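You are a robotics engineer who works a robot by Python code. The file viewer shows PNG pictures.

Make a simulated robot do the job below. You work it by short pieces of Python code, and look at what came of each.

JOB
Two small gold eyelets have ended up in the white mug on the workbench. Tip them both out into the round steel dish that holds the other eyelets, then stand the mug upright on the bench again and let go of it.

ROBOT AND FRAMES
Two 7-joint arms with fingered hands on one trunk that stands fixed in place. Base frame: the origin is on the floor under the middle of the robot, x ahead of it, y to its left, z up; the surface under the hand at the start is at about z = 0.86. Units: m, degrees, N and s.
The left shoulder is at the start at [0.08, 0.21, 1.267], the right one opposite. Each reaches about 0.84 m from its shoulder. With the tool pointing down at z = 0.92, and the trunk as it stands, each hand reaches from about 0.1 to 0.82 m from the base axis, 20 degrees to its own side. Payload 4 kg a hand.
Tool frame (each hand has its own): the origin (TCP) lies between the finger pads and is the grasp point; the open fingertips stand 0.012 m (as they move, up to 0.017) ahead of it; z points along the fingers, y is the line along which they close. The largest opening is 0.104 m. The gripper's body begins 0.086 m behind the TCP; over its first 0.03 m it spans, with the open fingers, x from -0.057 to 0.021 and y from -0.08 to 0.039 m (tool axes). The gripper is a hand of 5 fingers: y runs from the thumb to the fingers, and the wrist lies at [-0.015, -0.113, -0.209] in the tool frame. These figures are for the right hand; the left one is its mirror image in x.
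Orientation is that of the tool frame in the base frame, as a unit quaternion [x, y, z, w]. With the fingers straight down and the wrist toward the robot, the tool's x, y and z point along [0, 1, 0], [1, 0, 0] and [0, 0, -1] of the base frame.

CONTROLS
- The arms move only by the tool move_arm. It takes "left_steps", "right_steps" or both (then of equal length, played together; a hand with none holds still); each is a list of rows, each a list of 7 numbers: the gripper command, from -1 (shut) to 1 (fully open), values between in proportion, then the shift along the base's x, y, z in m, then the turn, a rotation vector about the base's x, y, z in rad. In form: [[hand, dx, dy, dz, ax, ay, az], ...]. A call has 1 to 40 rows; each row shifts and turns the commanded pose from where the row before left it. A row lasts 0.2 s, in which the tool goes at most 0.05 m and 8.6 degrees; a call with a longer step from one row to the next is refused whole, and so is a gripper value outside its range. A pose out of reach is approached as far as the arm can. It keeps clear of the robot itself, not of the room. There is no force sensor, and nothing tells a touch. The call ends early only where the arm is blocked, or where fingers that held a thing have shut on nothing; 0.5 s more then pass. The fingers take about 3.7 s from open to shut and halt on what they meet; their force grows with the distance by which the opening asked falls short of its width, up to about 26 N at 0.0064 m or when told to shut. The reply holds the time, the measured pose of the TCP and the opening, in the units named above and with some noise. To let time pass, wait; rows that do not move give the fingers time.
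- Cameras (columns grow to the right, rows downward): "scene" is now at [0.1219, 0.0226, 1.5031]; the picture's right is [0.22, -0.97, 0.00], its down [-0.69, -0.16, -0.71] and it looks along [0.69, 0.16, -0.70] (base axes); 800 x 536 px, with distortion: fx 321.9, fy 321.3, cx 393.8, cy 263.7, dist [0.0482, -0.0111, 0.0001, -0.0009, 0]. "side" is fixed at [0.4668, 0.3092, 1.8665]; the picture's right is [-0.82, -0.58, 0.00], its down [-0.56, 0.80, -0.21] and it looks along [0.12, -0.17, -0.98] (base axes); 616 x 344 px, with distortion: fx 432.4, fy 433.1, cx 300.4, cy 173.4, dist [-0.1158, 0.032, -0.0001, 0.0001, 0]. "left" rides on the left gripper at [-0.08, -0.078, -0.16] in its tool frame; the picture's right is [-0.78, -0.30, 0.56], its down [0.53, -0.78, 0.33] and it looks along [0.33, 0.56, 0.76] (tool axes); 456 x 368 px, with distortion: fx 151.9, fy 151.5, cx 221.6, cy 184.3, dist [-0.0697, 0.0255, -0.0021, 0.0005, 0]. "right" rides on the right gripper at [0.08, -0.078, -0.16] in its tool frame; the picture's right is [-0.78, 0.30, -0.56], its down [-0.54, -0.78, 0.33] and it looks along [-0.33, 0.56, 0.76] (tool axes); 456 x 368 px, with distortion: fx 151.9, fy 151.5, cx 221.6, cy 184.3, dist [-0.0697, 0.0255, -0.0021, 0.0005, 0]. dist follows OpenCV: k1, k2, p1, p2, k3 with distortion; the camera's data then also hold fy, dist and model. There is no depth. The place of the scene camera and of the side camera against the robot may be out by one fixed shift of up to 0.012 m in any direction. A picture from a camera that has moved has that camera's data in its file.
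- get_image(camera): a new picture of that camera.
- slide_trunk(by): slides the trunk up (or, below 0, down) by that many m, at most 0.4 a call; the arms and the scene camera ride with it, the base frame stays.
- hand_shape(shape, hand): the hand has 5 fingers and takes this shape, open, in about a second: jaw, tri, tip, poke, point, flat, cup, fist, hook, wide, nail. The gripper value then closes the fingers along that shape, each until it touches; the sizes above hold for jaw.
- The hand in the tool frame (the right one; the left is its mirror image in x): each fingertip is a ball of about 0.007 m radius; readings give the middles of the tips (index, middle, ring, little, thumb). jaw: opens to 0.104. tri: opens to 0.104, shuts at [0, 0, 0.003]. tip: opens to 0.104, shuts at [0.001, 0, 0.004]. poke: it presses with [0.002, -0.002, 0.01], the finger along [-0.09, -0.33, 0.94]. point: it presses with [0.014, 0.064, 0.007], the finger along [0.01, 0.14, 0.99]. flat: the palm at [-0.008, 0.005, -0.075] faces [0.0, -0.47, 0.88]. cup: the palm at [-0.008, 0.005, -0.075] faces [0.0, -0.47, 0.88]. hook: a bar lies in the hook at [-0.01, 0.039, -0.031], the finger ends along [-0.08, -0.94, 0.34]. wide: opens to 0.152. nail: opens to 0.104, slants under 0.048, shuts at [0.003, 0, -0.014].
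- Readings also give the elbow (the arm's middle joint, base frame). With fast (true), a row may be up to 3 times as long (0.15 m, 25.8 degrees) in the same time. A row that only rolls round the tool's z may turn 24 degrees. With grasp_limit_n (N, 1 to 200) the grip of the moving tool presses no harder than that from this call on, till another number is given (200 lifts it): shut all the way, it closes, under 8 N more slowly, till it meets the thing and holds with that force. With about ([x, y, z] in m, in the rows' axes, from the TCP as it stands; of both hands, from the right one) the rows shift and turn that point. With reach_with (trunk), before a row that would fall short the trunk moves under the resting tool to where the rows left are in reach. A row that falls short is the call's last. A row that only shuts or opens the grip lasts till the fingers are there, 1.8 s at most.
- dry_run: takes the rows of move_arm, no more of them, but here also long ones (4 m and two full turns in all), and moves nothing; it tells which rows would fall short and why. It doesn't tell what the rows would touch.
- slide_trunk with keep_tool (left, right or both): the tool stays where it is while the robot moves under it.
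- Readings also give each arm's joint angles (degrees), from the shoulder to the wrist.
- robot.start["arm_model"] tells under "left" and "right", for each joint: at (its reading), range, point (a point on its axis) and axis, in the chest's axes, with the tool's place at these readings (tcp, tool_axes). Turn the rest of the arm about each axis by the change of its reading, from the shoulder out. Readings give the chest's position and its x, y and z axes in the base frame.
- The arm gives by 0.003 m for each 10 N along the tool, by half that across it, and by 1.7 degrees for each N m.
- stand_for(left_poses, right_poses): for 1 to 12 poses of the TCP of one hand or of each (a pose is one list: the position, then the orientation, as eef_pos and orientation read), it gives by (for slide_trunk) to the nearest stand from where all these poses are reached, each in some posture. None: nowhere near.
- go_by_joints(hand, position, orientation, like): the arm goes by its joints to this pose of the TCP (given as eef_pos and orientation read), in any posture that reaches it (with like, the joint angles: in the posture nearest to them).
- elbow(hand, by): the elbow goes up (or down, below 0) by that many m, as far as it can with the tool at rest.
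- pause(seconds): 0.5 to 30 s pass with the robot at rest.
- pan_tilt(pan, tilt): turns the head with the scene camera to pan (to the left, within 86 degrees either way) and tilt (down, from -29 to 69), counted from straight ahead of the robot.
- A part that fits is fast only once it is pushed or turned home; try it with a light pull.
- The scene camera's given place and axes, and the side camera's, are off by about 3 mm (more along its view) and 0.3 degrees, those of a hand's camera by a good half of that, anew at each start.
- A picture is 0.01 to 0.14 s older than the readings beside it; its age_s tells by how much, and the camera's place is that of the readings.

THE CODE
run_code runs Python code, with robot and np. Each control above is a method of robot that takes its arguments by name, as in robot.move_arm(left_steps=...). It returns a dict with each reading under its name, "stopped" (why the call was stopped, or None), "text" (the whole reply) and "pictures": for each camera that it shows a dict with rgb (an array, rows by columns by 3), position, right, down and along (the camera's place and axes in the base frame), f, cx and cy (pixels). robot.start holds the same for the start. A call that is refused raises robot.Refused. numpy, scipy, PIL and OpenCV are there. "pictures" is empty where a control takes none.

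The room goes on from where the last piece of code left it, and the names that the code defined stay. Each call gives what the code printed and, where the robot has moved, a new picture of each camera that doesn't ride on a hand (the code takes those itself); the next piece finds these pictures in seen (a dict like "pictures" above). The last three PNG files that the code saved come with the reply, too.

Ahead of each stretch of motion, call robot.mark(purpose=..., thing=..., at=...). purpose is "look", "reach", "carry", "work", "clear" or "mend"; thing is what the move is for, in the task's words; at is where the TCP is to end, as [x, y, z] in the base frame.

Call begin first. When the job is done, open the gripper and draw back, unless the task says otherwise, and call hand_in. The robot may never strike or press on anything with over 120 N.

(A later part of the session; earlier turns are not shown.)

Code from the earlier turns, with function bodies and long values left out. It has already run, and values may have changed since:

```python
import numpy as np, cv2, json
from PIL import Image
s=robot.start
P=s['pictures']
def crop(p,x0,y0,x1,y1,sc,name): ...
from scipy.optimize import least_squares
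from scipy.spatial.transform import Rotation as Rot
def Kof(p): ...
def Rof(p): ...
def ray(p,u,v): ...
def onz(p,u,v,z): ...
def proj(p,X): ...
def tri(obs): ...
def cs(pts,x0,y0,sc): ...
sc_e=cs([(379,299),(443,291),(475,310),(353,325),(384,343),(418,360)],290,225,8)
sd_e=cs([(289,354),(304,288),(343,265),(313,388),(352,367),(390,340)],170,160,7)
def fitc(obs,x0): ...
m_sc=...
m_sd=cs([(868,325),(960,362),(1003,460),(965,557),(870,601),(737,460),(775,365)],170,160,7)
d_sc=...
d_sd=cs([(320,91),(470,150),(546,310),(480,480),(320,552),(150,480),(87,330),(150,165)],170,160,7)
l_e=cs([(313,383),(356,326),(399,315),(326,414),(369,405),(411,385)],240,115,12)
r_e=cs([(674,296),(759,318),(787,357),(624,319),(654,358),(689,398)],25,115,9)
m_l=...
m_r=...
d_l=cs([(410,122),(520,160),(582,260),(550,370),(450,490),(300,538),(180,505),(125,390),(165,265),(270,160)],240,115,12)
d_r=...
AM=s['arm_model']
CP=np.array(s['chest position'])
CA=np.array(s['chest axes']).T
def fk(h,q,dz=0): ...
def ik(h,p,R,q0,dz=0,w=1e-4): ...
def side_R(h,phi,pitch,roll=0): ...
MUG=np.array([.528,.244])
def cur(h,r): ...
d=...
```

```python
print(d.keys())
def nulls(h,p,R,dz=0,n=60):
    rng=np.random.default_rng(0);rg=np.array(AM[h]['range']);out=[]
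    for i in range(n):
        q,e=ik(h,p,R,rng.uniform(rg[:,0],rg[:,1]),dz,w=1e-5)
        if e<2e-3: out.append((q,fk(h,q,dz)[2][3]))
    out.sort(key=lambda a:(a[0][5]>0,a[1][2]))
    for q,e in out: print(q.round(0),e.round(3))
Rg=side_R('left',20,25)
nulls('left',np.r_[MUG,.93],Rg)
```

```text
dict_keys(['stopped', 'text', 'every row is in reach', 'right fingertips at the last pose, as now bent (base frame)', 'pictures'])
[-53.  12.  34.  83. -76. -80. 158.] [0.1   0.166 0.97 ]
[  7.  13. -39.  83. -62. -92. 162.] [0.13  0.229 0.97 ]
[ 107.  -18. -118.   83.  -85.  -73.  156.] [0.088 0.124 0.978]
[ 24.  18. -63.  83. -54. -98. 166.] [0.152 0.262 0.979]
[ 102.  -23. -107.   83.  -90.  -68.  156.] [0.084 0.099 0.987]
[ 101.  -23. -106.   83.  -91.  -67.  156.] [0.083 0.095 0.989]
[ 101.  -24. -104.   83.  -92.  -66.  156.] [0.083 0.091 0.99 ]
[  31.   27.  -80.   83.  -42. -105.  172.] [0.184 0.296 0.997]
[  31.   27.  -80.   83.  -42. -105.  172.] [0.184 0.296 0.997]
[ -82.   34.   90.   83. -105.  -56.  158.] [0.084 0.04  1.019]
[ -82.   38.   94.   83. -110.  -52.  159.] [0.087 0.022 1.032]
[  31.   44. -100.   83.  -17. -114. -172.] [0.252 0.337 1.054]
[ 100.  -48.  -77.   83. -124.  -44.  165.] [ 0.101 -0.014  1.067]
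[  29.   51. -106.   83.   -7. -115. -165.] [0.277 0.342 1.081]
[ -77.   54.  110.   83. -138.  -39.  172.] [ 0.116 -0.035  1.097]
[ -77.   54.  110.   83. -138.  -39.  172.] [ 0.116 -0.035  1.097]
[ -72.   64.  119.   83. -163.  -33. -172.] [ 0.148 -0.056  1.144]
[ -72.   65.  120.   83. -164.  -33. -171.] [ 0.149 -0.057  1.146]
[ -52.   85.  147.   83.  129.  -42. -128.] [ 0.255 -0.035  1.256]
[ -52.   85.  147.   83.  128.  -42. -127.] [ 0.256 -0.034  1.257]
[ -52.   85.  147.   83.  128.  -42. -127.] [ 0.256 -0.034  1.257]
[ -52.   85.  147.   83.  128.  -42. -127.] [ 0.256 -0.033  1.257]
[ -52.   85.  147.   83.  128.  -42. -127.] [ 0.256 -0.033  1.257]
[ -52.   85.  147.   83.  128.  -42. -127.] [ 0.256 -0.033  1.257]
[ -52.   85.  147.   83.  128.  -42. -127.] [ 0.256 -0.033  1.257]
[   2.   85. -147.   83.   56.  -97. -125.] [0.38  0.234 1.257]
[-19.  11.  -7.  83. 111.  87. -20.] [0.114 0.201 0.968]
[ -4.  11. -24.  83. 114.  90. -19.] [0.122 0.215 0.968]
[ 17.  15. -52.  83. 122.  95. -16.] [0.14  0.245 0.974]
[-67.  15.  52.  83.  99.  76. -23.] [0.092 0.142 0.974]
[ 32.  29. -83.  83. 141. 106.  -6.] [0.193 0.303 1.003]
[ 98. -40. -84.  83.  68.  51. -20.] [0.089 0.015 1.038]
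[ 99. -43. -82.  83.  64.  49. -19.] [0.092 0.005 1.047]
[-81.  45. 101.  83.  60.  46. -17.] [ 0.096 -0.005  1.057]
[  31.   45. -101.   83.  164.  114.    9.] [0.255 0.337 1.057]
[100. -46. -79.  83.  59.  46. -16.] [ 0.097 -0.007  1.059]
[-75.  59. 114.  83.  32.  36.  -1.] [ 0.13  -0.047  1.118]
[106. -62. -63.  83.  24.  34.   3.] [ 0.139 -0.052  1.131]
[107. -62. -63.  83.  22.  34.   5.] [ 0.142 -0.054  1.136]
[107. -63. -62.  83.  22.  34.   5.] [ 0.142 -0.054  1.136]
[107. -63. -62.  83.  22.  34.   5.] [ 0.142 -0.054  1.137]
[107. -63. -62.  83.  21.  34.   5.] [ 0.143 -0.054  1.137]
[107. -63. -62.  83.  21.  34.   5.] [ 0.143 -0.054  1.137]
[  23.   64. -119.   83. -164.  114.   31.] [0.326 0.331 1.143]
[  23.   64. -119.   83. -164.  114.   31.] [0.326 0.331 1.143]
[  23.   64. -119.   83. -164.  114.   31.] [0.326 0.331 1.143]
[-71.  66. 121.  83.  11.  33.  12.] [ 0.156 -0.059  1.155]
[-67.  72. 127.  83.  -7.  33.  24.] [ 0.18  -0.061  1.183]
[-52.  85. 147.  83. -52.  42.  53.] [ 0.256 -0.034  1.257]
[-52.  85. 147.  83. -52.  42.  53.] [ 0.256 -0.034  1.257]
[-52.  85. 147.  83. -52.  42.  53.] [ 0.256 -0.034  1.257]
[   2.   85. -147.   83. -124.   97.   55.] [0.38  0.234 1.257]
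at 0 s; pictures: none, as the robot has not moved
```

```python
from PIL import ImageDraw
def tips(h,r):
    p,R=cur(h,r);return np.array(r[h+'_fingertips'])@R.T+p
def over(p,box,sc,pts=(),curves=(),rad=0.007):
    x0,y0,x1,y1=box
    im=Image.fromarray(p['rgb'][y0:y1,x0:x1]).resize(((x1-x0)*sc,(y1-y0)*sc),Image.BICUBIC);D=ImageDraw.Draw(im)
    for X in pts:
        u=(proj(p,X)[0]-[x0,y0]+.5)*sc;r=rad*p['f']/((X-p['position'])@p['along'])*sc
        D.ellipse([u[0]-r,u[1]-r,u[0]+r,u[1]+r],outline=(255,0,0))
    for C in curves:
        U=(proj(p,C)-[x0,y0]+.5)*sc;D.line([tuple(a) for a in U],fill=(255,0,0))
    return im
ims=[over(P['scene'],(95,225,145,275),10,tips('left',s)),over(P['scene'],(150,170,200,220),10,tips('left',s)),over(P['scene'],(405,195,455,245),10,tips('right',s)),
over(P['side'],(285,52,335,102),10,tips('right',s)),over(P['side'],(330,90,380,140),10,tips('right',s)),over(P['side'],(240,294,290,344),10,tips('left',s))]
W=Image.new('RGB',(1500,1000))
for i,im in enumerate(ims):W.paste(im,(i%3*500,i//3*500))
W.save('a.png')
```

```text
at 0 s; pictures: a.png
```

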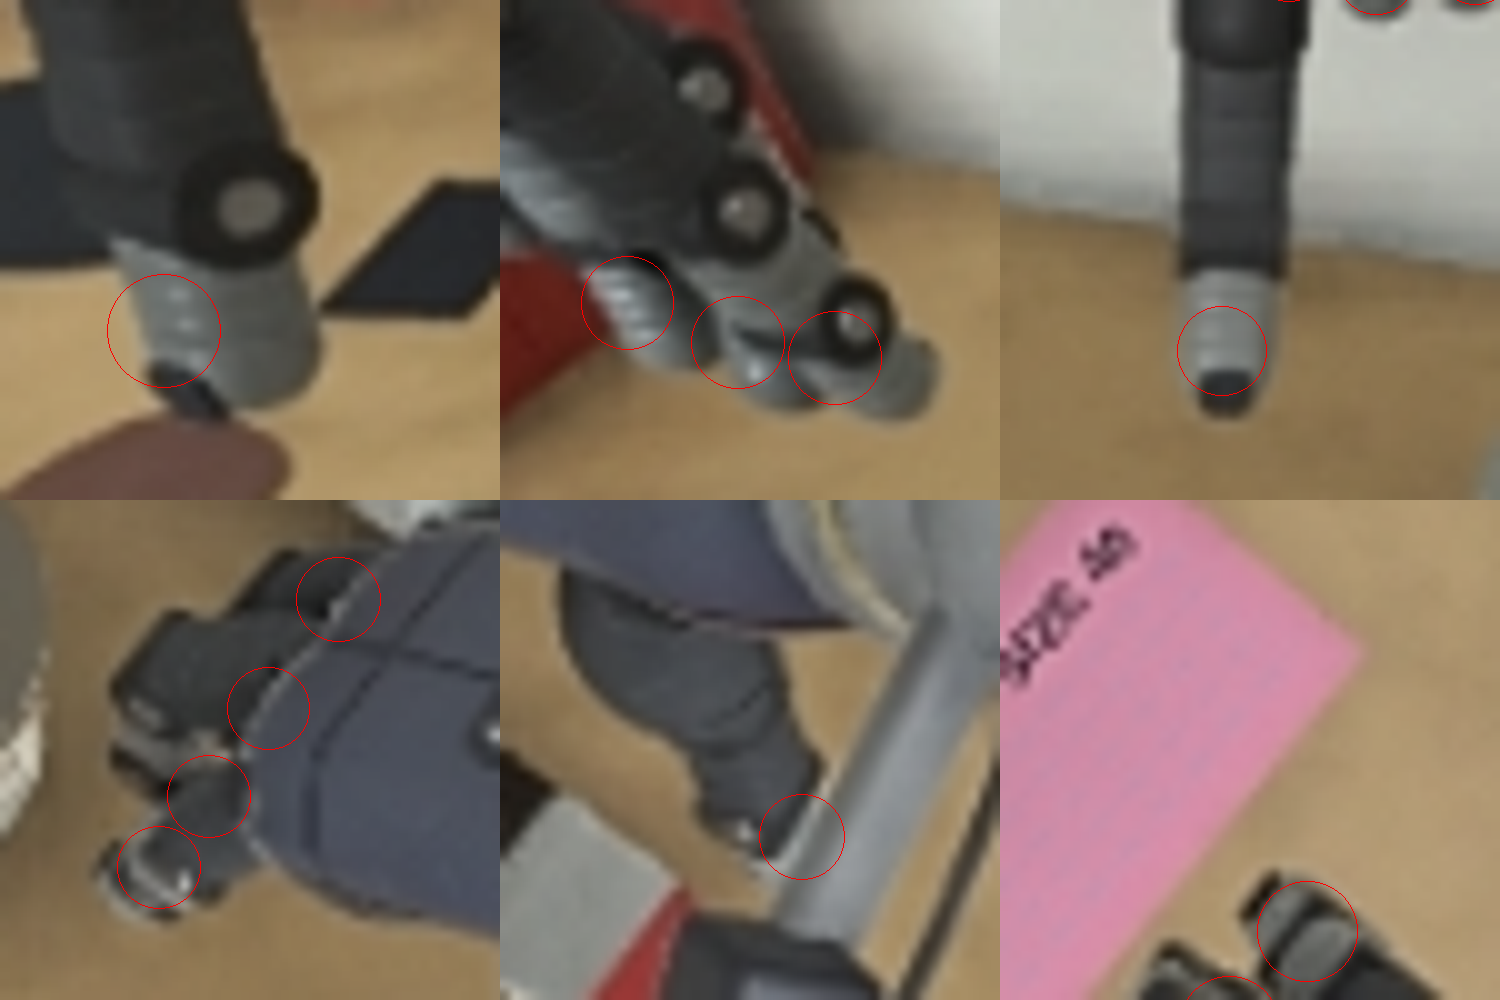

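```python
names=['scene','side','left','right']
def adj(p,x):
    q=dict(p);R=Rot.from_rotvec(x[3:6]).as_matrix()@Rof(p);q['position']=np.array(p['position'])+x[:3];q['right'],q['down'],q['along']=R.T;return q
feats=[dict(scene=c,side=d_,left=a,right=b) for a,b,c,d_ in zip(l_e,r_e,sc_e,sd_e)]
feats+= [dict(right=a,side=b) for a,b in zip(cs([(430,902),(473,948)],25,115,9),cs([(831,509),(873,483)],170,160,7))]
feats.append(dict(left=cs([(1303,399)],0,0,3)[0],right=cs([(466,876)],0,0,3)[0],scene=(440.5,372),side=(381.5,164.5)))
feats.append(dict(left=cs([(809,587)],0,0,3)[0],scene=cs([(559,619)],0,0,2)[0],side=cs([(366,150)],240,294,10)[0]))
feats.append(dict(left=cs([(834,639)],0,0,3)[0],scene=cs([(524,670)],0,0,2)[0]))
feats[-2]=dict(left=cs([(809,587)],0,0,3)[0],scene=cs([(559,619)],0,0,2)[0],side=(250,287.5))
feats[-1]['side']=cs([(366,150)],240,294,10)[0]
feats.append(dict(right=cs([(820,1047)],0,0,3)[0],side=(495,37)))
known=[('scene',cs([(245,335)],95,225,10)[0],tips('left',s)[4]),('scene',cs([(885-500,368)],150,170,10)[0],tips('left',s)[0]),('scene',cs([(225,358)],405,195,10)[0],tips('right',s)[4]),
('side',cs([(145,372)],285,52,10)[0],tips('right',s)[0]),('side',cs([(295,418)],240,294,10)[0],tips('left',s)[0])]
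X0=np.array([tri([(P[k],*v) for k,v in f.items()])[0] for f in feats])
def unpack(x):
    sh=x[:3];C={}
    for i,n in enumerate(names):
        y=x[3+6*i:9+6*i].copy()
        if i<2:y[:3]+=sh
        C[n]=adj(P[n],y)
    return C,x[27:31],x[31:35],x[35:].reshape(-1,3)
def res(x):
    C,m,di,X=unpack(x);r=list(x[:3]/.007)
    for i in range(4):
        k=1 if i<2 else .6
        r+=list(x[3+6*i:6+6*i]/(.0025*k))+list(x[6+6*i:9+6*i]/np.radians(.25*k))
    for f,Y in zip(feats,X):
        for n,uv in f.items(): r+=list((proj(C[n],Y)[0]-uv)/.5)
    for n,uv,Y in known: r+=list((proj(C[n],Y)[0]-uv)/1.2)
    for c,obs in ((m,dict(scene=m_sc,side=m_sd,left=m_l,right=m_r)),(di,dict(scene=d_sc,side=d_sd,left=d_l,right=d_r))):
        for n,pts in obs.items(): r+=[(np.linalg.norm(onz(C[n],u,v,c[2])[:2]-c[:2])-c[3])/.0015 for u,v in pts]
    return np.array(r)
o=least_squares(res,np.r_[np.zeros(27),.528,.244,.957,.04,.704,.307,.903,.074,X0.ravel()],x_scale=.003,loss='soft_l1')
BA=o.x;C,m,di,X=unpack(o.x)
print('shift',o.x[:3].round(4));print(o.x[3:27].reshape(4,6).round(4));print('mug',m.round(4),'dish',di.round(4));print(X.round(4));print(np.abs(o.fun).max(),np.sqrt((o.fun**2).mean()))
cov=np.linalg.inv(o.jac.T@o.jac);print(np.sqrt(np.diag(cov))[27:35].round(4))
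def circ(c,z,r): a=np.linspace(0,2*np.pi,73);return np.c_[c[0]+r*np.cos(a),c[1]+r*np.sin(a),np.full(73,z)]
ZT=X[-3:,2].mean()
over(C['scene'],(290,225,400,345),8,curves=[circ(m,m[2],m[3]),circ(m,ZT,m[3]),circ(di,di[2],di[3])]).save('a.png')
over(C['left'],(240,115,340,190),10,curves=[circ(m,m[2],m[3]),circ(m,ZT,m[3]),circ(di,di[2],di[3])]).save('b.png')
```

```text
shift [-0.0037  0.0006  0.0035]
[[-0.0015  0.0003  0.0009  0.0029 -0.0012  0.0006]
 [ 0.0009 -0.0002 -0.0004 -0.0025  0.0005  0.0063]
 [-0.0016  0.0001  0.0001  0.0007  0.0023 -0.0008]
 [ 0.0011 -0.0006 -0.0009 -0.0006 -0.0007 -0.0014]]
mug [0.5263 0.2434 0.9598 0.0399] dish [0.7017 0.3074 0.9067 0.0744]
[[ 0.7075  0.3222  0.8817]
 [ 0.7167  0.3018  0.8815]
 [ 0.711   0.2884  0.8804]
 [ 0.6933  0.3262  0.8821]
 [ 0.6875  0.3132  0.8815]
 [ 0.6825  0.2989  0.8818]
 [ 0.5322  0.2581  0.8762]
 [ 0.5262  0.2433  0.8772]
 [ 0.4469  0.0021  0.8827]
 [ 0.5304  0.4091  0.8668]
 [ 0.4554  0.4122  0.8689]
 [ 0.3898 -0.4616  0.8822]]
1.6952778135484228 0.5234923059651502
[0.0014 0.0011 0.0026 0.0003 0.0023 0.0013 0.0034 0.0005]
at 0 s; pictures: a.png, b.png
```

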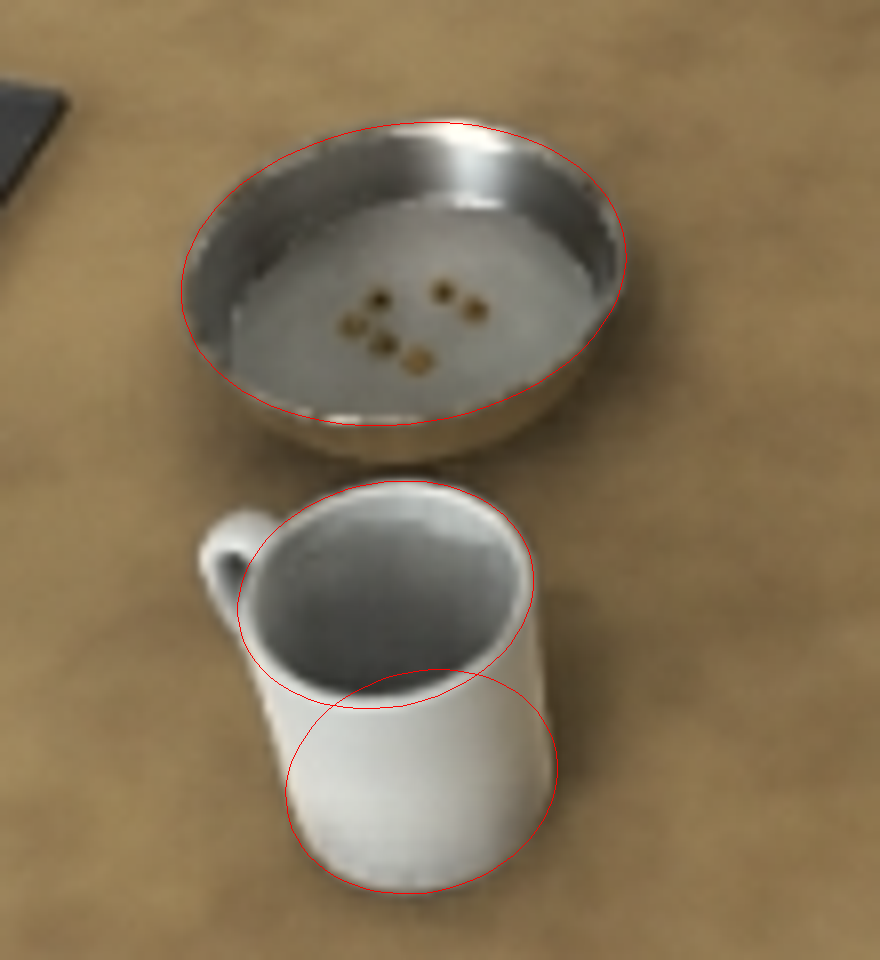

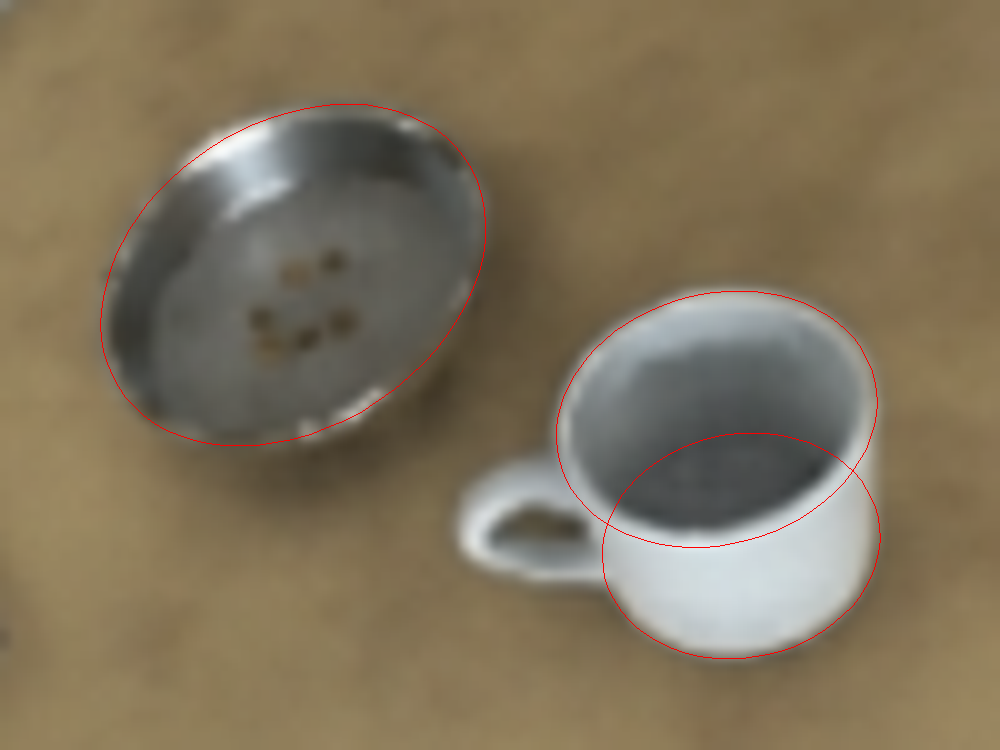

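```python
from scipy.spatial.transform import Slerp
MUG=m[:2].copy();ZR=m[2];DISH=di[:2].copy();ZD=di[2];RD=di[3];ZT=.87
hp=onz(C['side'],*cs([(668,592)],170,160,7)[0],.92);HA=np.arctan2(*(hp[:2]-MUG)[::-1]);print('handle',np.degrees(HA),np.linalg.norm(hp[:2]-MUG))
def hv(a): a=np.radians(a);return np.array([np.cos(a),np.sin(a),0])
def handle_curves():
    t=np.linspace(-np.pi/2,np.pi/2,25);u=hv(np.degrees(HA));w=hv(np.degrees(HA)+90)
    return [np.outer(.04+.036*np.abs(np.cos(t))**.8,u)+np.outer(-.043+.034*np.sin(t),[0,0,1])+k*w for k in(-.008,.008)]
O=np.r_[MUG,ZR]
mugpts=np.vstack([circ((0,0),z,.04) for z in np.linspace(0,ZT-ZR,19)]+handle_curves())
over(C['left'],(240,115,340,190),10,curves=[c+O for c in handle_curves()]).save('a.png')
PHI=78;Rg=side_R('left',PHI,30,180);pg=np.r_[MUG,.905];ppre=pg-.062*hv(PHI)+[0,0,.055]
print(Rg.round(2))
AL=120.
def Mrot(tau,yaw): return Rot.from_euler('z',yaw,degrees=True).as_matrix()@Rot.from_rotvec(hv(AL+90)*np.radians(tau)).as_matrix()
LIP=.04*hv(AL)
def pose_from_lip(L,M): return L+M@(pg-O-LIP),M@Rg
def dishclear(W):
    r=np.linalg.norm(W[:,:2]-DISH,axis=1);return np.hypot(r-RD,np.maximum(W[:,2]-ZD,0)).min()
YAW=30
q=np.array(s['left_joint angles'])
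p0,R0=cur('left',s)
sl=Slerp([0,1],Rot.from_matrix([R0,Rg]))
def bez(Ps,t):
    Ps=np.array(Ps,float)
    while len(Ps)>1:Ps=Ps[:-1]*(1-t)+Ps[1:]*t
    return Ps[0]
def ease(t): return t*t*(3-2*t)
N=15
reach=[(bez([p0,[.43,.30,1.18],ppre-.035*hv(PHI)+[0,0,.11],ppre],ease(t)),sl(ease(min(1,t*1.08))).as_matrix()) for t in np.arange(1,N+1)/N]
for p,R in reach+[(pg,Rg)]:
    q,e=ik('left',p,R,q,w=3e-4);J=fk('left',q)[2];print(p.round(3),q.round(0),round(e,4),J[3].round(2),J[5].round(2),'cam',(p+R@[-.08,-.078,-.16]).round(3))
key=[reach[4],reach[8],reach[-1],(pg,Rg),(pg+[0,0,.05],Rg)]
for tau in (40,80,90,100,110,120,130,140):
    M=Mrot(tau,YAW);Lxy=DISH-.015*hv(AL+YAW)[:2]
    for z in np.arange(1.03,.88,-.001):
        if dishclear((mugpts-LIP)@M.T+np.r_[Lxy,z])<.011:break
    z=max(z,.91)
    p,R=pose_from_lip(np.r_[Lxy,z],M);q,e=ik('left',p,R,q,w=3e-4);J=fk('left',q)[2];key.append((p,R))
    print(tau,round(z,3),p.round(3),q.round(0),round(e,4),J[3].round(2),J[5].round(3),'cam',(p+R@[-.08,-.078,-.16]).round(3))
def rows(poses,g,start):
    p,R=start;out=[]
    for i,(p1,R1) in enumerate(poses):
        out.append([float(g[i] if np.ndim(g) else g),*map(float,p1-p),*map(float,Rot.from_matrix(R1@R.T).as_rotvec())]);p,R=p1,R1
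    return out
rr=np.array(rows(reach,1,(p0,R0)));print(np.linalg.norm(rr[:,1:4],axis=1).max(),np.degrees(np.linalg.norm(rr[:,4:],axis=1)).max())
print(robot.dry_run(left_steps=rows(key,1,(p0,R0)))['text'])
```

```text
handle 66.4348456221376 0.07361744289088826
[[ 0.1   0.98  0.18]
 [ 0.49 -0.21  0.85]
 [ 0.87  0.   -0.5 ]]
[0.389 0.415 1.226] [  75.   75.  -30.  104.   73. -115.    8.] 0.0 [0.14 0.49 1.17] [0.28 0.43 1.44] cam [0.311 0.333 1.385]
[0.394 0.402 1.221] [  74.   75.  -32.  107.   71. -114.   10.] 0.0 [0.15 0.49 1.17] [0.28 0.41 1.43] cam [0.315 0.314 1.375]
[0.402 0.381 1.211] [  72.   75.  -35.  112.   68. -113.   13.] 0.0001 [0.16 0.48 1.17] [0.29 0.37 1.42] cam [0.32  0.284 1.359]
[0.413 0.355 1.197] [  68.   75.  -40.  117.   63. -113.   16.] 0.0001 [0.17 0.48 1.17] [0.29 0.33 1.4 ] cam [0.328 0.247 1.336]
[0.426 0.324 1.179] [  63.   75.  -48.  121.   56. -112.   21.] 0.0001 [0.2  0.47 1.18] [0.31 0.28 1.38] cam [0.338 0.204 1.306]
[0.441 0.291 1.157] [  57.   76.  -58.  123.   46. -112.   27.] 0.0001 [0.22 0.46 1.18] [0.32 0.23 1.35] cam [0.349 0.16  1.269]
[0.456 0.259 1.131] [  49.   76.  -68.  122.   37. -112.   32.] 0.0002 [0.26 0.44 1.19] [0.33 0.18 1.32] cam [0.36  0.118 1.227]
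[0.471 0.23  1.103] [  41.   76.  -79.  119.   28. -112.   36.] 0.0001 [0.29 0.41 1.19] [0.34 0.13 1.28] cam [0.371 0.081 1.181]
[0.485 0.206 1.073] [  34.   74.  -87.  114.   21. -112.   39.] 0.0001 [0.31 0.39 1.18] [0.35 0.09 1.23] cam [0.381 0.052 1.134]
[0.496 0.19  1.044] [  28.   73.  -94.  108.   16. -112.   41.] 0.0001 [0.32 0.36 1.18] [0.36 0.06 1.19] cam [0.389 0.033 1.089]
[0.504 0.181 1.018] [  24.   71. -100.  102.   12. -111.   42.] 0.0001 [0.33 0.34 1.17] [0.36 0.05 1.15] cam [0.394 0.022 1.048]
[0.509 0.178 0.994] [  22.   69. -104.   98.    9. -110.   43.] 0.0 [0.34 0.33 1.16] [0.36 0.04 1.12] cam [0.397 0.019 1.014]
[0.512 0.179 0.976] [  21.   68. -107.   95.    7. -108.   44.] 0.0 [0.34 0.33 1.16] [0.37 0.03 1.1 ] cam [0.399 0.021 0.989]
[0.513 0.182 0.964] [  21.   67. -108.   93.    6. -107.   45.] 0.0 [0.33 0.33 1.15] [0.37 0.04 1.08] cam [0.4   0.023 0.975]
[0.513 0.183 0.96 ] [  21.   66. -109.   93.    6. -107.   45.] 0.0 [0.33 0.33 1.15] [0.37 0.04 1.08] cam [0.4   0.024 0.971]
[0.526 0.243 0.905] [  30.   64. -118.   88.    1.  -95.   50.] 0.0001 [0.31 0.36 1.14] [0.38 0.1  1.02] cam [0.413 0.085 0.916]
40 0.986 [0.772 0.267 0.97 ] [ -5.  74. -96.  10.  19. -60.  71.] 0.0035 [0.37 0.21 1.18] [0.64  0.111 1.094] cam [0.731 0.086 1.03 ]
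80 0.935 [0.768 0.269 0.965] [  15.   67. -100.   41.   -7.  -65.  124.] 0.0007 [0.34 0.3  1.15] [0.575 0.149 1.038] cam [0.682 0.114 1.046]
90 0.928 [0.762 0.272 0.968] [  18.   65. -101.   44.  -14.  -66.  137.] 0.0001 [0.34 0.31 1.15] [0.56  0.158 1.021] cam [0.664 0.124 1.049]
100 0.922 [0.755 0.276 0.971] [  20.   63. -102.   46.  -21.  -68.  149.] 0.0001 [0.33 0.32 1.14] [0.547 0.165 1.003] cam [0.646 0.135 1.048]
110 0.916 [0.748 0.281 0.972] [  21.   61. -103.   45.  -27.  -71.  162.] 0.0001 [0.32 0.32 1.12] [0.536 0.172 0.982] cam [0.626 0.146 1.044]
120 0.911 [0.739 0.286 0.973] [ 22.  55. -96.  44. -40. -71. 172.] 0.0006 [0.3  0.32 1.1 ] [0.527 0.177 0.961] cam [0.607 0.157 1.037]
130 0.91 [0.729 0.292 0.976] [ 15.  36. -44.  45. -85. -58. 172.] 0.0408 [0.24 0.27 1.02] [0.518 0.179 0.952] cam [0.588 0.168 1.031]
140 0.91 [0.719 0.298 0.978] [ 12.  32. -32.  51. -90. -55. 172.] 0.157 [0.22 0.25 1.  ] [0.507 0.177 0.964] cam [0.571 0.178 1.021]
0.04421076224799327 6.5598718842529955
left hand would fall short: row 12, 13 (row 12: joint 7 at its end (1 is at the shoulder); short by 0.004 m and 4.0 degrees; another posture of the arm reaches the last pose; with reach_with the robot looks for a place from which the rows are in reach)
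left fingertips at the last pose, as now bent (base frame): [[0.716, 0.346, 1.009], [0.716, 0.354, 0.994], [0.711, 0.362, 0.979], [0.691, 0.364, 0.965], [0.723, 0.243, 0.953]]
at 0 s; pictures: scene, side, a.png
```

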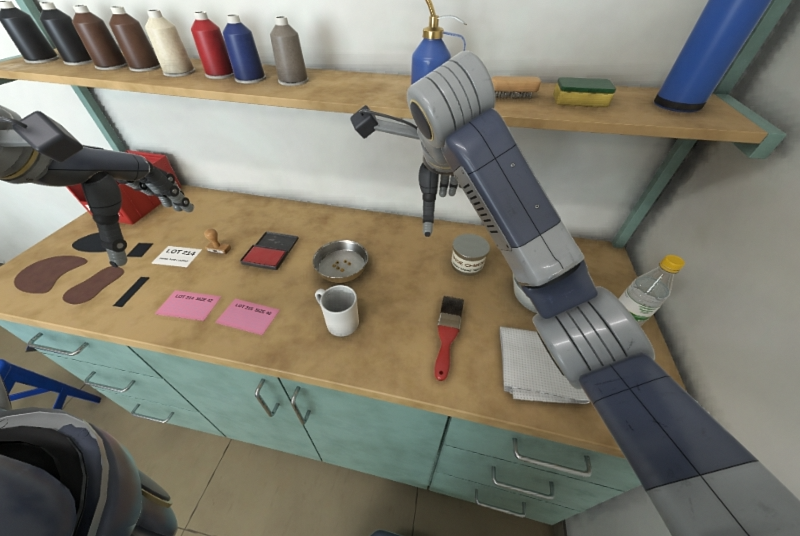

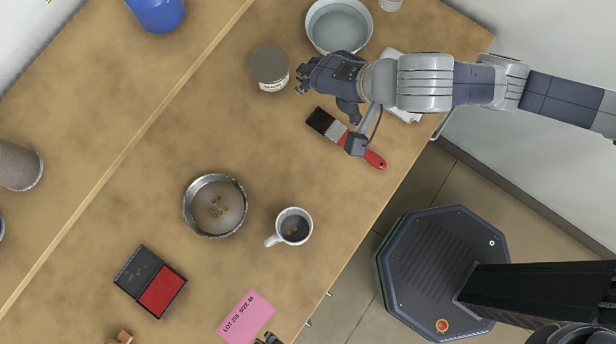

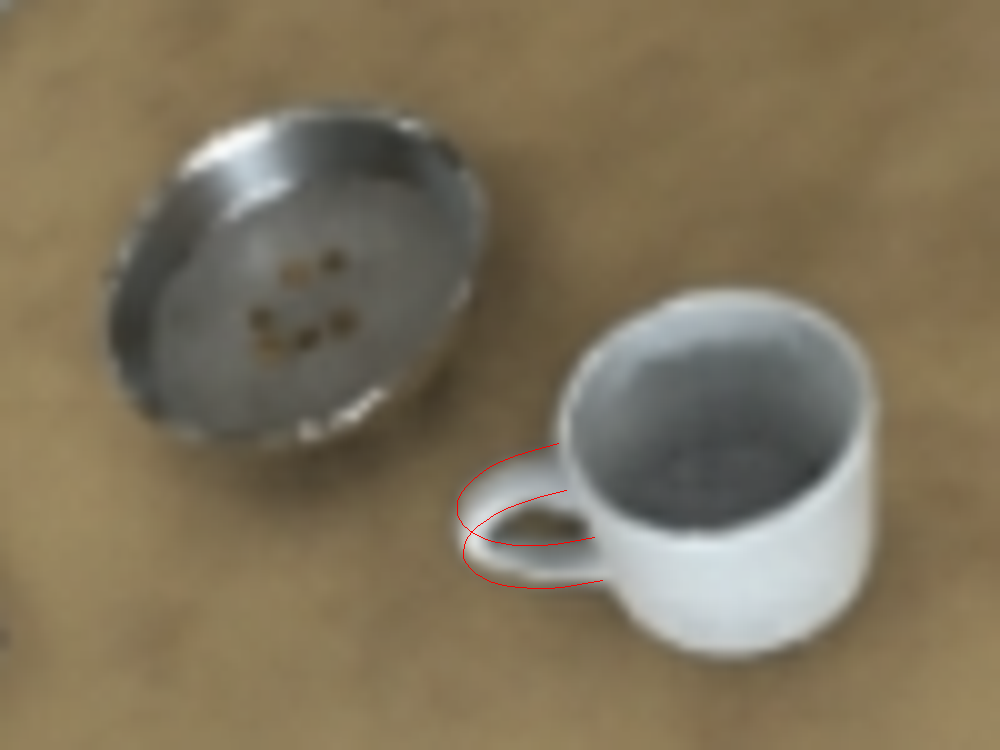

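```python
def plan(phi,pitch,al,yaw,taus=(80,100,110,120,130,140,150),dry=True):
    global PHI,Rg,AL,LIP,YAW,ppre
    PHI=phi;Rg=side_R('left',phi,pitch,180);AL=al;LIP=.04*hv(al);YAW=yaw;ppre=pg-.062*hv(PHI)+[0,0,.055]
    key=[(ppre,Rg),(pg,Rg),(pg+[0,0,.05],Rg)];q=np.array([21,66,-109,93,6,-107,45.]);out=[]
    q,e=ik('left',ppre,Rg,q,w=3e-4);out.append(('pre',int(q[5])))
    for tau in taus:
        M=Mrot(tau,yaw);Lxy=DISH-.015*hv(AL+yaw)[:2]
        for z in np.arange(1.03,.88,-.001):
            if dishclear((mugpts-LIP)@M.T+np.r_[Lxy,z])<.011:break
        z=max(z,.91);p,R=pose_from_lip(np.r_[Lxy,z],M);key.append((p,R));q,e=ik('left',p,R,q,w=3e-4)
        out.append((tau,round(float(z),3),int(q[5]),int(q[6]),round(float((p+R@[0,-.113,-.209])[2]),3)))
    t=robot.dry_run(left_steps=rows(key,1,(p0,R0)))['text'].split('\n')[0][:120]
    print(phi,pitch,al,yaw,out,'\n   ',t)
for a in [(78,30,120,55),(78,30,120,70),(78,30,110,45),(78,30,110,65),(78,30,110,85),(85,30,115,55),(85,30,115,75)]: plan(*a)
```

```text
78 30 120 55 [('pre', -106), (80, 0.935, -66, 122, 1.041), (100, 0.922, -70, 147, 1.011), (110, 0.916, -73, 160, 0.992), (120, 0.911, -76, 171, 0.972), (130, 0.91, -78, 171, 0.954), (140, 0.91, -77, 171, 0.936), (150, 0.91, -78, 171, 0.916)] 
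    left hand would fall short: row 4, 5, 6, 7, 8, 9, 10 (row 4: joint 4 at its end (1 is at the shoulder); short by 0.022 m
78 30 120 70 [('pre', -106), (80, 0.935, -73, 123, 1.041), (100, 0.922, -77, 145, 1.011), (110, 0.916, -79, 156, 0.992), (120, 0.911, -82, 166, 0.972), (130, 0.91, -85, 171, 0.954), (140, 0.91, -86, 171, 0.936), (150, 0.91, -87, 171, 0.916)] 
    left hand would fall short: row 4, 5, 6, 7, 8, 9, 10 (row 4: joint 4 at its end (1 is at the shoulder); short by 0.06 m 
78 30 110 45 [('pre', -106), (80, 0.945, -66, 115, 1.085), (100, 0.93, -66, 140, 1.053), (110, 0.924, -67, 153, 1.033), (120, 0.917, -68, 167, 1.008), (130, 0.91, -59, 171, 0.98), (140, 0.91, -48, 171, 0.958), (150, 0.91, -45, 171, 0.934)] 
    left hand would fall short: row 9, 10 (row 9: joint 7 at its end (1 is at the shoulder); short by 0.01 m and 9.0 degrees
78 30 110 65 [('pre', -106), (80, 0.945, -66, 118, 1.085), (100, 0.93, -73, 146, 1.053), (110, 0.924, -77, 159, 1.033), (120, 0.917, -80, 171, 1.008), (130, 0.91, -74, 171, 0.98), (140, 0.91, -69, 171, 0.958), (150, 0.91, -68, 171, 0.934)] 
    left hand would fall short: row 4, 9, 10 (row 4: joint 4 at its end (1 is at the shoulder); short by 0.015 m and 5.0 deg
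78 30 110 85 [('pre', -106), (80, 0.945, -74, 123, 1.085), (100, 0.93, -77, 145, 1.053), (110, 0.924, -79, 156, 1.033), (120, 0.917, -81, 168, 1.008), (130, 0.91, -83, 171, 0.98), (140, 0.91, -83, 171, 0.958), (150, 0.91, -84, 171, 0.934)] 
    left hand would fall short: row 4, 5, 6, 7, 8, 9, 10 (row 4: joint 4 at its end (1 is at the shoulder); short by 0.066 m
85 30 115 55 [('pre', -109), (80, 0.941, -63, 117, 1.088), (100, 0.926, -73, 146, 1.055), (110, 0.92, -75, 159, 1.035), (120, 0.914, -78, 171, 1.011), (130, 0.91, -72, 171, 0.986), (140, 0.91, -62, 171, 0.962), (150, 0.91, -61, 171, 0.937)] 
    left hand would fall short: row 9, 10 (row 9: joint 7 at its end (1 is at the shoulder); short by 0.01 m and 9.0 degrees
85 30 115 75 [('pre', -109), (80, 0.941, -72, 122, 1.088), (100, 0.926, -74, 145, 1.055), (110, 0.92, -75, 157, 1.035), (120, 0.914, -78, 169, 1.011), (130, 0.91, -80, 171, 0.986), (140, 0.91, -79, 171, 0.962), (150, 0.91, -79, 171, 0.937)] 
    left hand would fall short: row 4, 5, 6, 7, 8, 9, 10 (row 4: joint 4 at its end (1 is at the shoulder); short by 0.058 m
at 0 s; pictures: scene, side
```

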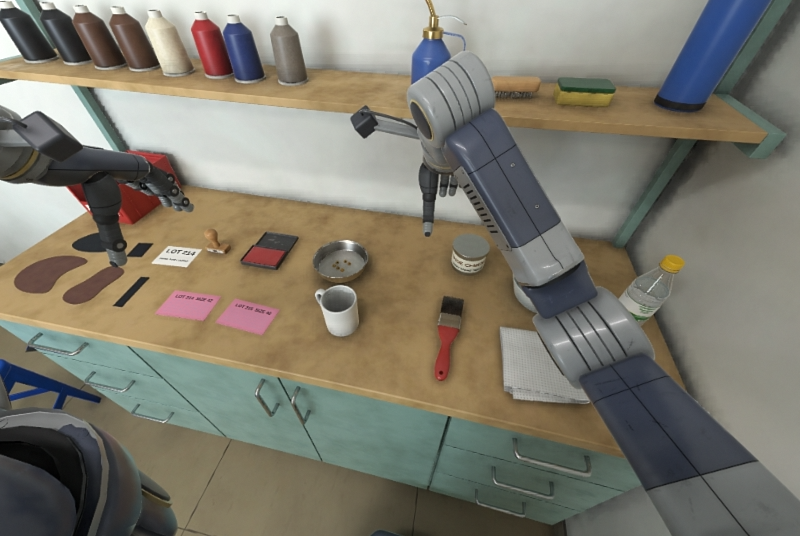

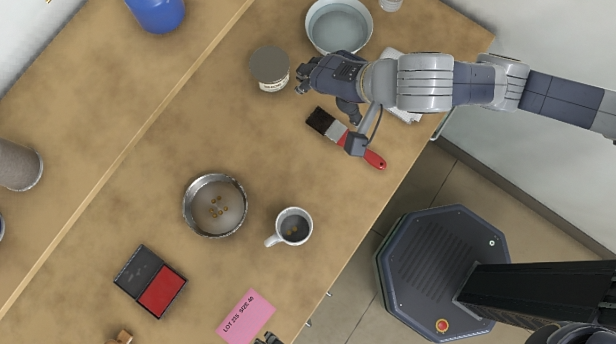

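```python
FT=np.array([0,.605,.796]);FT/=np.linalg.norm(FT)
def setup(phi,pitch,roll,zg,deep):
    global PHI,Rg,pg,ppre,F
    PHI=phi;Rg=side_R('left',phi,pitch,roll);pg=np.r_[MUG,zg]+deep*hv(phi);ppre=pg-.066*hv(phi)+[0,0,.035];F=Rg@FT
def Mroll(th,yaw): return Rot.from_euler('z',yaw,degrees=True).as_matrix()@Rot.from_rotvec(F*np.radians(th)).as_matrix()
# rough hand model (tool frame): centre, radius
HS=[((0,-.047,.002),.009),((0,-.052,-.02),.011),((0,-.05,-.045),.013),((0,-.042,-.07),.018),((0,-.035,-.095),.022)]
for x in(-.008,.011,.028,.045): HS+=[((x,.047,.002 if x<.04 else -.018),.009),((x,.05,-.03),.012),((x,.03,-.065),.014),((x,-.005,-.095),.018)]
HS+=[((.015,-.05,-.125),.04),((.015,-.08,-.165),.042),((.015,-.113,-.209),.055),((-.085,-.086,-.171),.027)]
HC=np.array([a for a,b in HS]);HR=np.array([b for a,b in HS])
def clear(p,R):
    M=R@Rg.T;W=np.vstack([(mugpts+O-pg)@M.T+p,HC@R.T+p]);rad=np.r_[np.zeros(len(mugpts)),HR]
    r=np.linalg.norm(W[:,:2]-DISH,axis=1)
    return (np.hypot(r-RD,np.maximum(W[:,2]-ZD,0))-rad).min(),(W[:,2]-rad-ZT)[len(mugpts):].min(),(W[:len(mugpts),2]-ZT).min()
def pour(th,yaw,back=.015,zmin=.908,z=None):
    M=Mroll(th,yaw);g=M.T@[0,0,-1.];lip=.04*np.r_[g[:2],0]/np.linalg.norm(g[:2]);u=M[:,2];hd=u[:2]/np.linalg.norm(u[:2])
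    f=lambda z:(np.r_[DISH-back*hd,z]+M@(pg-O-lip),M@Rg)
    if z is None:
        for z in np.arange(1.0,zmin-1e-6,-.001):
            c=clear(*f(z))
            if c[0]<.011 or c[1]<.02:break
    return f(z),dict(tau=round(np.degrees(np.arccos(u[2]))),al=round(np.degrees(np.arctan2(g[1],g[0]))),hd=round(np.degrees(np.arctan2(u[1],u[0]))),z=round(float(z),3))
for phi,pitch,yaw in [(20,17,-25),(20,17,-40),(20,22,-25)]:
    setup(phi,pitch,0,.93,.005)
    sl=Slerp([0,1],Rot.from_matrix([R0,Rg]));N=24
    reach=[(bez([p0,[.41,.33,1.13],ppre-.03*hv(PHI)+[0,0,.06],ppre],ease(t)),sl(ease(t)).as_matrix()) for t in np.arange(1,N+1)/N]
    q=np.array(s['left_joint angles']);print('---',phi,pitch,yaw)
    for i,(p,R) in enumerate(reach+[(pg,Rg)]):
        q,e=ik('left',p,R,q,w=3e-4);J=fk('left',q)[2]
        if i%4==3 or i==N:print(p.round(3),q.round(0),round(e,4),J[3].round(2),J[5].round(2))
    key=reach[3::4]+[(pg,Rg),(pg+[0,0,.04],Rg)];ps=[]
    for th in(80,95,110,125,140,155,165):
        (p,R),inf=pour(th,yaw);ps.append((p,R));q,e=ik('left',p,R,q,w=3e-4);J=fk('left',q)[2]
        print(th,inf,p.round(3),q.round(0),round(e,4),J[5].round(3),np.round(clear(p,R),3))
    key+=ps+[ps[0],(pg+[0,0,.04],Rg),(pg,Rg),(ppre,Rg)]
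    print(robot.dry_run(left_steps=rows(key,1,(p0,R0)))['text'].split('\n')[0])
```

```text
--- 20 17 -25
[0.393 0.399 1.206] [  76.   68.  -30.  112.   69. -111.   17.] 0.0001 [0.13 0.48 1.14] [0.26 0.41 1.4 ]
[0.407 0.347 1.151] [  77.   46.  -39.  132.   46. -102.   35.] 0.0001 [0.12 0.41 1.05] [0.23 0.34 1.31]
[0.426 0.284 1.082] [ 68. -13. -55. 141. -15. -67.  38.] 0.0007 [0.04 0.14 0.98] [0.22 0.23 1.2 ]
[0.447 0.238 1.02 ] [ 69. -51. -57. 122. -87. -21. 107.] 0.0023 [-0.02 -0.01  1.08] [0.25 0.12 1.09]
[0.463 0.222 0.979] [  69.  -38.  -69.  101. -111.  -51.  157.] 0.0001 [-0.01  0.04  1.03] [0.29 0.06 1.03]
[0.469 0.223 0.965] [  75.  -37.  -75.   93. -114.  -58.  169.] 0.0 [0.02 0.04 1.03] [0.32 0.05 1.01]
[0.531 0.245 0.93 ] [  97.  -31.  -90.   79. -112.  -56.  172.] 0.0008 [0.08 0.05 1.01] [0.38 0.07 0.98]
80 {'tau': 77, 'al': -20, 'hd': -68, 'z': 0.931} [0.685 0.357 0.96 ] [107. -15. -90.  91. -86. -12.  73.] 0.5863 [0.369 0.224 0.999] [0.011 0.049 0.041]
95 {'tau': 92, 'al': -17, 'hd': -71, 'z': 0.915} [0.69  0.35  0.952] [107. -17. -90.  90. -92. -11.  62.] 0.607 [0.373 0.212 0.997] [0.01  0.043 0.045]
110 {'tau': 106, 'al': -13, 'hd': -75, 'z': 0.908} [0.696 0.341 0.951] [107. -20. -90.  89. -97. -10.  49.] 0.6256 [0.378 0.197 0.998] [0.017 0.045 0.038]
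125 {'tau': 119, 'al': -7, 'hd': -81, 'z': 0.908} [0.7   0.331 0.954] [ 107.  -24.  -90.   88. -101.  -10.   34.] 0.6382 [0.382 0.182 1.001] [0.024 0.055 0.038]
140 {'tau': 132, 'al': 1, 'hd': -89, 'z': 0.908} [0.703 0.321 0.954] [ 107.  -26.  -90.   87. -103.   -9.   18.] 0.6403 [0.387 0.168 1.002] [0.02  0.046 0.038]
155 {'tau': 143, 'al': 15, 'hd': -103, 'z': 0.908} [0.703 0.312 0.953] [ 107.  -28.  -90.   86. -103.   -9.    2.] 0.6289 [0.39  0.157 1.001] [0.018 0.028 0.038]
165 {'tau': 149, 'al': 29, 'hd': -117, 'z': 0.909} [0.701 0.308 0.953] [ 107.  -29.  -90.   85. -102.   -9.  -10.] 0.6134 [0.392 0.152 1.   ] [0.019 0.02  0.039]
left hand would fall short: row 9, 10, 11, 12, 13, 14, 15, 16, 17 (row 9: joint 1 at its end (1 is at the shoulder); short by 0.135 m and 61.0 degrees; another posture of the arm reaches the last pose; with reach_with the robot looks for a place from which the rows are in reach)
--- 20 17 -40
[0.393 0.399 1.206] [  76.   68.  -30.  112.   69. -111.   17.] 0.0001 [0.13 0.48 1.14] [0.26 0.41 1.4 ]
[0.407 0.347 1.151] [  77.   46.  -39.  132.   46. -102.   35.] 0.0001 [0.12 0.41 1.05] [0.23 0.34 1.31]
[0.426 0.284 1.082] [ 68. -13. -55. 141. -15. -67.  38.] 0.0007 [0.04 0.14 0.98] [0.22 0.23 1.2 ]
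[0.447 0.238 1.02 ] [ 69. -51. -57. 122. -87. -21. 107.] 0.0023 [-0.02 -0.01  1.08] [0.25 0.12 1.09]
[0.463 0.222 0.979] [  69.  -38.  -69.  101. -111.  -51.  157.] 0.0001 [-0.01  0.04  1.03] [0.29 0.06 1.03]
[0.469 0.223 0.965] [  75.  -37.  -75.   93. -114.  -58.  169.] 0.0 [0.02 0.04 1.03] [0.32 0.05 1.01]
[0.531 0.245 0.93 ] [  97.  -31.  -90.   79. -112.  -56.  172.] 0.0008 [0.08 0.05 1.01] [0.38 0.07 0.98]
80 {'tau': 77, 'al': -20, 'hd': -83, 'z': 0.931} [0.698 0.359 0.96 ] [107.  -7. -90.  91. -56.  -4.  49.] 0.6379 [0.358 0.257 0.993] [0.011 0.049 0.041]
95 {'tau': 92, 'al': -17, 'hd': -86, 'z': 0.915} [0.702 0.351 0.952] [107. -10. -90.  90. -47.  -3.  22.] 0.6407 [0.363 0.244 0.991] [0.01  0.043 0.045]
110 {'tau': 106, 'al': -13, 'hd': -90, 'z': 0.908} [0.704 0.341 0.951] [107. -14. -90.  90. -41.  -3.  -4.] 0.6393 [0.368 0.228 0.992] [0.017 0.045 0.038]
125 {'tau': 119, 'al': -7, 'hd': -96, 'z': 0.908} [0.706 0.331 0.954] [107. -17. -90.  89. -28.  -3. -34.] 0.6312 [0.373 0.211 0.995] [0.024 0.055 0.038]
140 {'tau': 132, 'al': 1, 'hd': -104, 'z': 0.908} [0.707 0.32  0.954] [107. -20. -90.  89. -18.  -3. -63.] 0.6129 [0.378 0.197 0.997] [0.02  0.046 0.038]
155 {'tau': 143, 'al': 15, 'hd': -118, 'z': 0.908} [0.704 0.311 0.953] [107. -22. -90.  88. -12.  -3. -86.] 0.584 [0.381 0.186 0.995] [0.018 0.028 0.038]
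165 {'tau': 149, 'al': 29, 'hd': -132, 'z': 0.909} [0.701 0.308 0.953] [107. -23. -90.  87. -10.  -4. -99.] 0.561 [0.382 0.183 0.994] [0.019 0.02  0.039]
left hand would fall short: row 9, 10, 11, 12, 13, 14, 15, 16, 17 (row 9: joint 1 at its end (1 is at the shoulder); short by 0.139 m and 65.0 degrees; another posture of the arm reaches the last pose; with reach_with the robot looks for a place from which the rows are in reach)
--- 20 22 -25
[0.393 0.399 1.206] [  76.   68.  -31.  112.   69. -112.   17.] 0.0001 [0.14 0.48 1.14] [0.26 0.41 1.4 ]
[0.407 0.347 1.151] [  76.   48.  -39.  132.   46. -103.   36.] 0.0001 [0.12 0.42 1.05] [0.24 0.34 1.32]
[0.426 0.284 1.082] [ 69.  -6. -61. 141. -17. -75.  43.] 0.0008 [0.05 0.18 0.97] [0.23 0.23 1.2 ]
[0.447 0.238 1.02 ] [ 62. -39. -62. 122. -78. -40. 101.] 0.0006 [-0.03  0.05  1.04] [0.26 0.12 1.1 ]
[0.463 0.222 0.979] [  69.  -34.  -74.  103. -101.  -57.  146.] 0.0001 [-0.    0.06  1.02] [0.3  0.06 1.05]
[0.469 0.223 0.965] [  76.  -34.  -80.   95. -104.  -63.  158.] 0.0 [0.02 0.05 1.02] [0.32 0.05 1.03]
[0.531 0.245 0.93 ] [  98.  -33.  -90.   81. -107.  -56.  163.] 0.0003 [0.08 0.04 1.02] [0.38 0.07 0.99]
80 {'tau': 76, 'al': -17, 'hd': -70, 'z': 0.933} [0.686 0.358 0.96 ] [107. -16. -90.  92. -77. -13.  60.] 0.6208 [0.369 0.221 1.005] [0.011 0.053 0.041]
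95 {'tau': 89, 'al': -13, 'hd': -74, 'z': 0.918} [0.692 0.352 0.954] [107. -18. -90.  91. -81. -12.  47.] 0.6423 [0.373 0.209 1.003] [0.011 0.048 0.047]
110 {'tau': 103, 'al': -8, 'hd': -79, 'z': 0.908} [0.697 0.343 0.949] [107. -21. -90.  89. -85. -11.  34.] 0.6597 [0.378 0.196 1.002] [0.015 0.048 0.038]
125 {'tau': 116, 'al': -1, 'hd': -85, 'z': 0.908} [0.701 0.334 0.953] [107. -24. -90.  89. -87. -10.  17.] 0.6712 [0.382 0.181 1.005] [0.017 0.057 0.038]
140 {'tau': 128, 'al': 9, 'hd': -95, 'z': 0.908} [0.704 0.325 0.954] [107. -27. -90.  88. -88. -10.   0.] 0.6718 [0.387 0.168 1.007] [0.014 0.055 0.038]
155 {'tau': 137, 'al': 23, 'hd': -109, 'z': 0.908} [0.705 0.316 0.954] [107. -28. -90.  87. -88. -10. -17.] 0.6607 [0.39  0.158 1.006] [0.013 0.04  0.038]
165 {'tau': 142, 'al': 36, 'hd': -122, 'z': 0.908} [0.703 0.313 0.953] [107. -29. -90.  86. -86. -10. -29.] 0.6485 [0.391 0.153 1.005] [0.014 0.032 0.038]
left hand would fall short: row 9, 10, 11, 12, 13, 14, 15, 16, 17 (row 9: joint 1 at its end (1 is at the shoulder); short by 0.145 m and 68.0 degrees; another posture of the arm reaches the last pose; with reach_with the robot looks for a place from which the rows are in reach)
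at 0 s; pictures: scene, side
```

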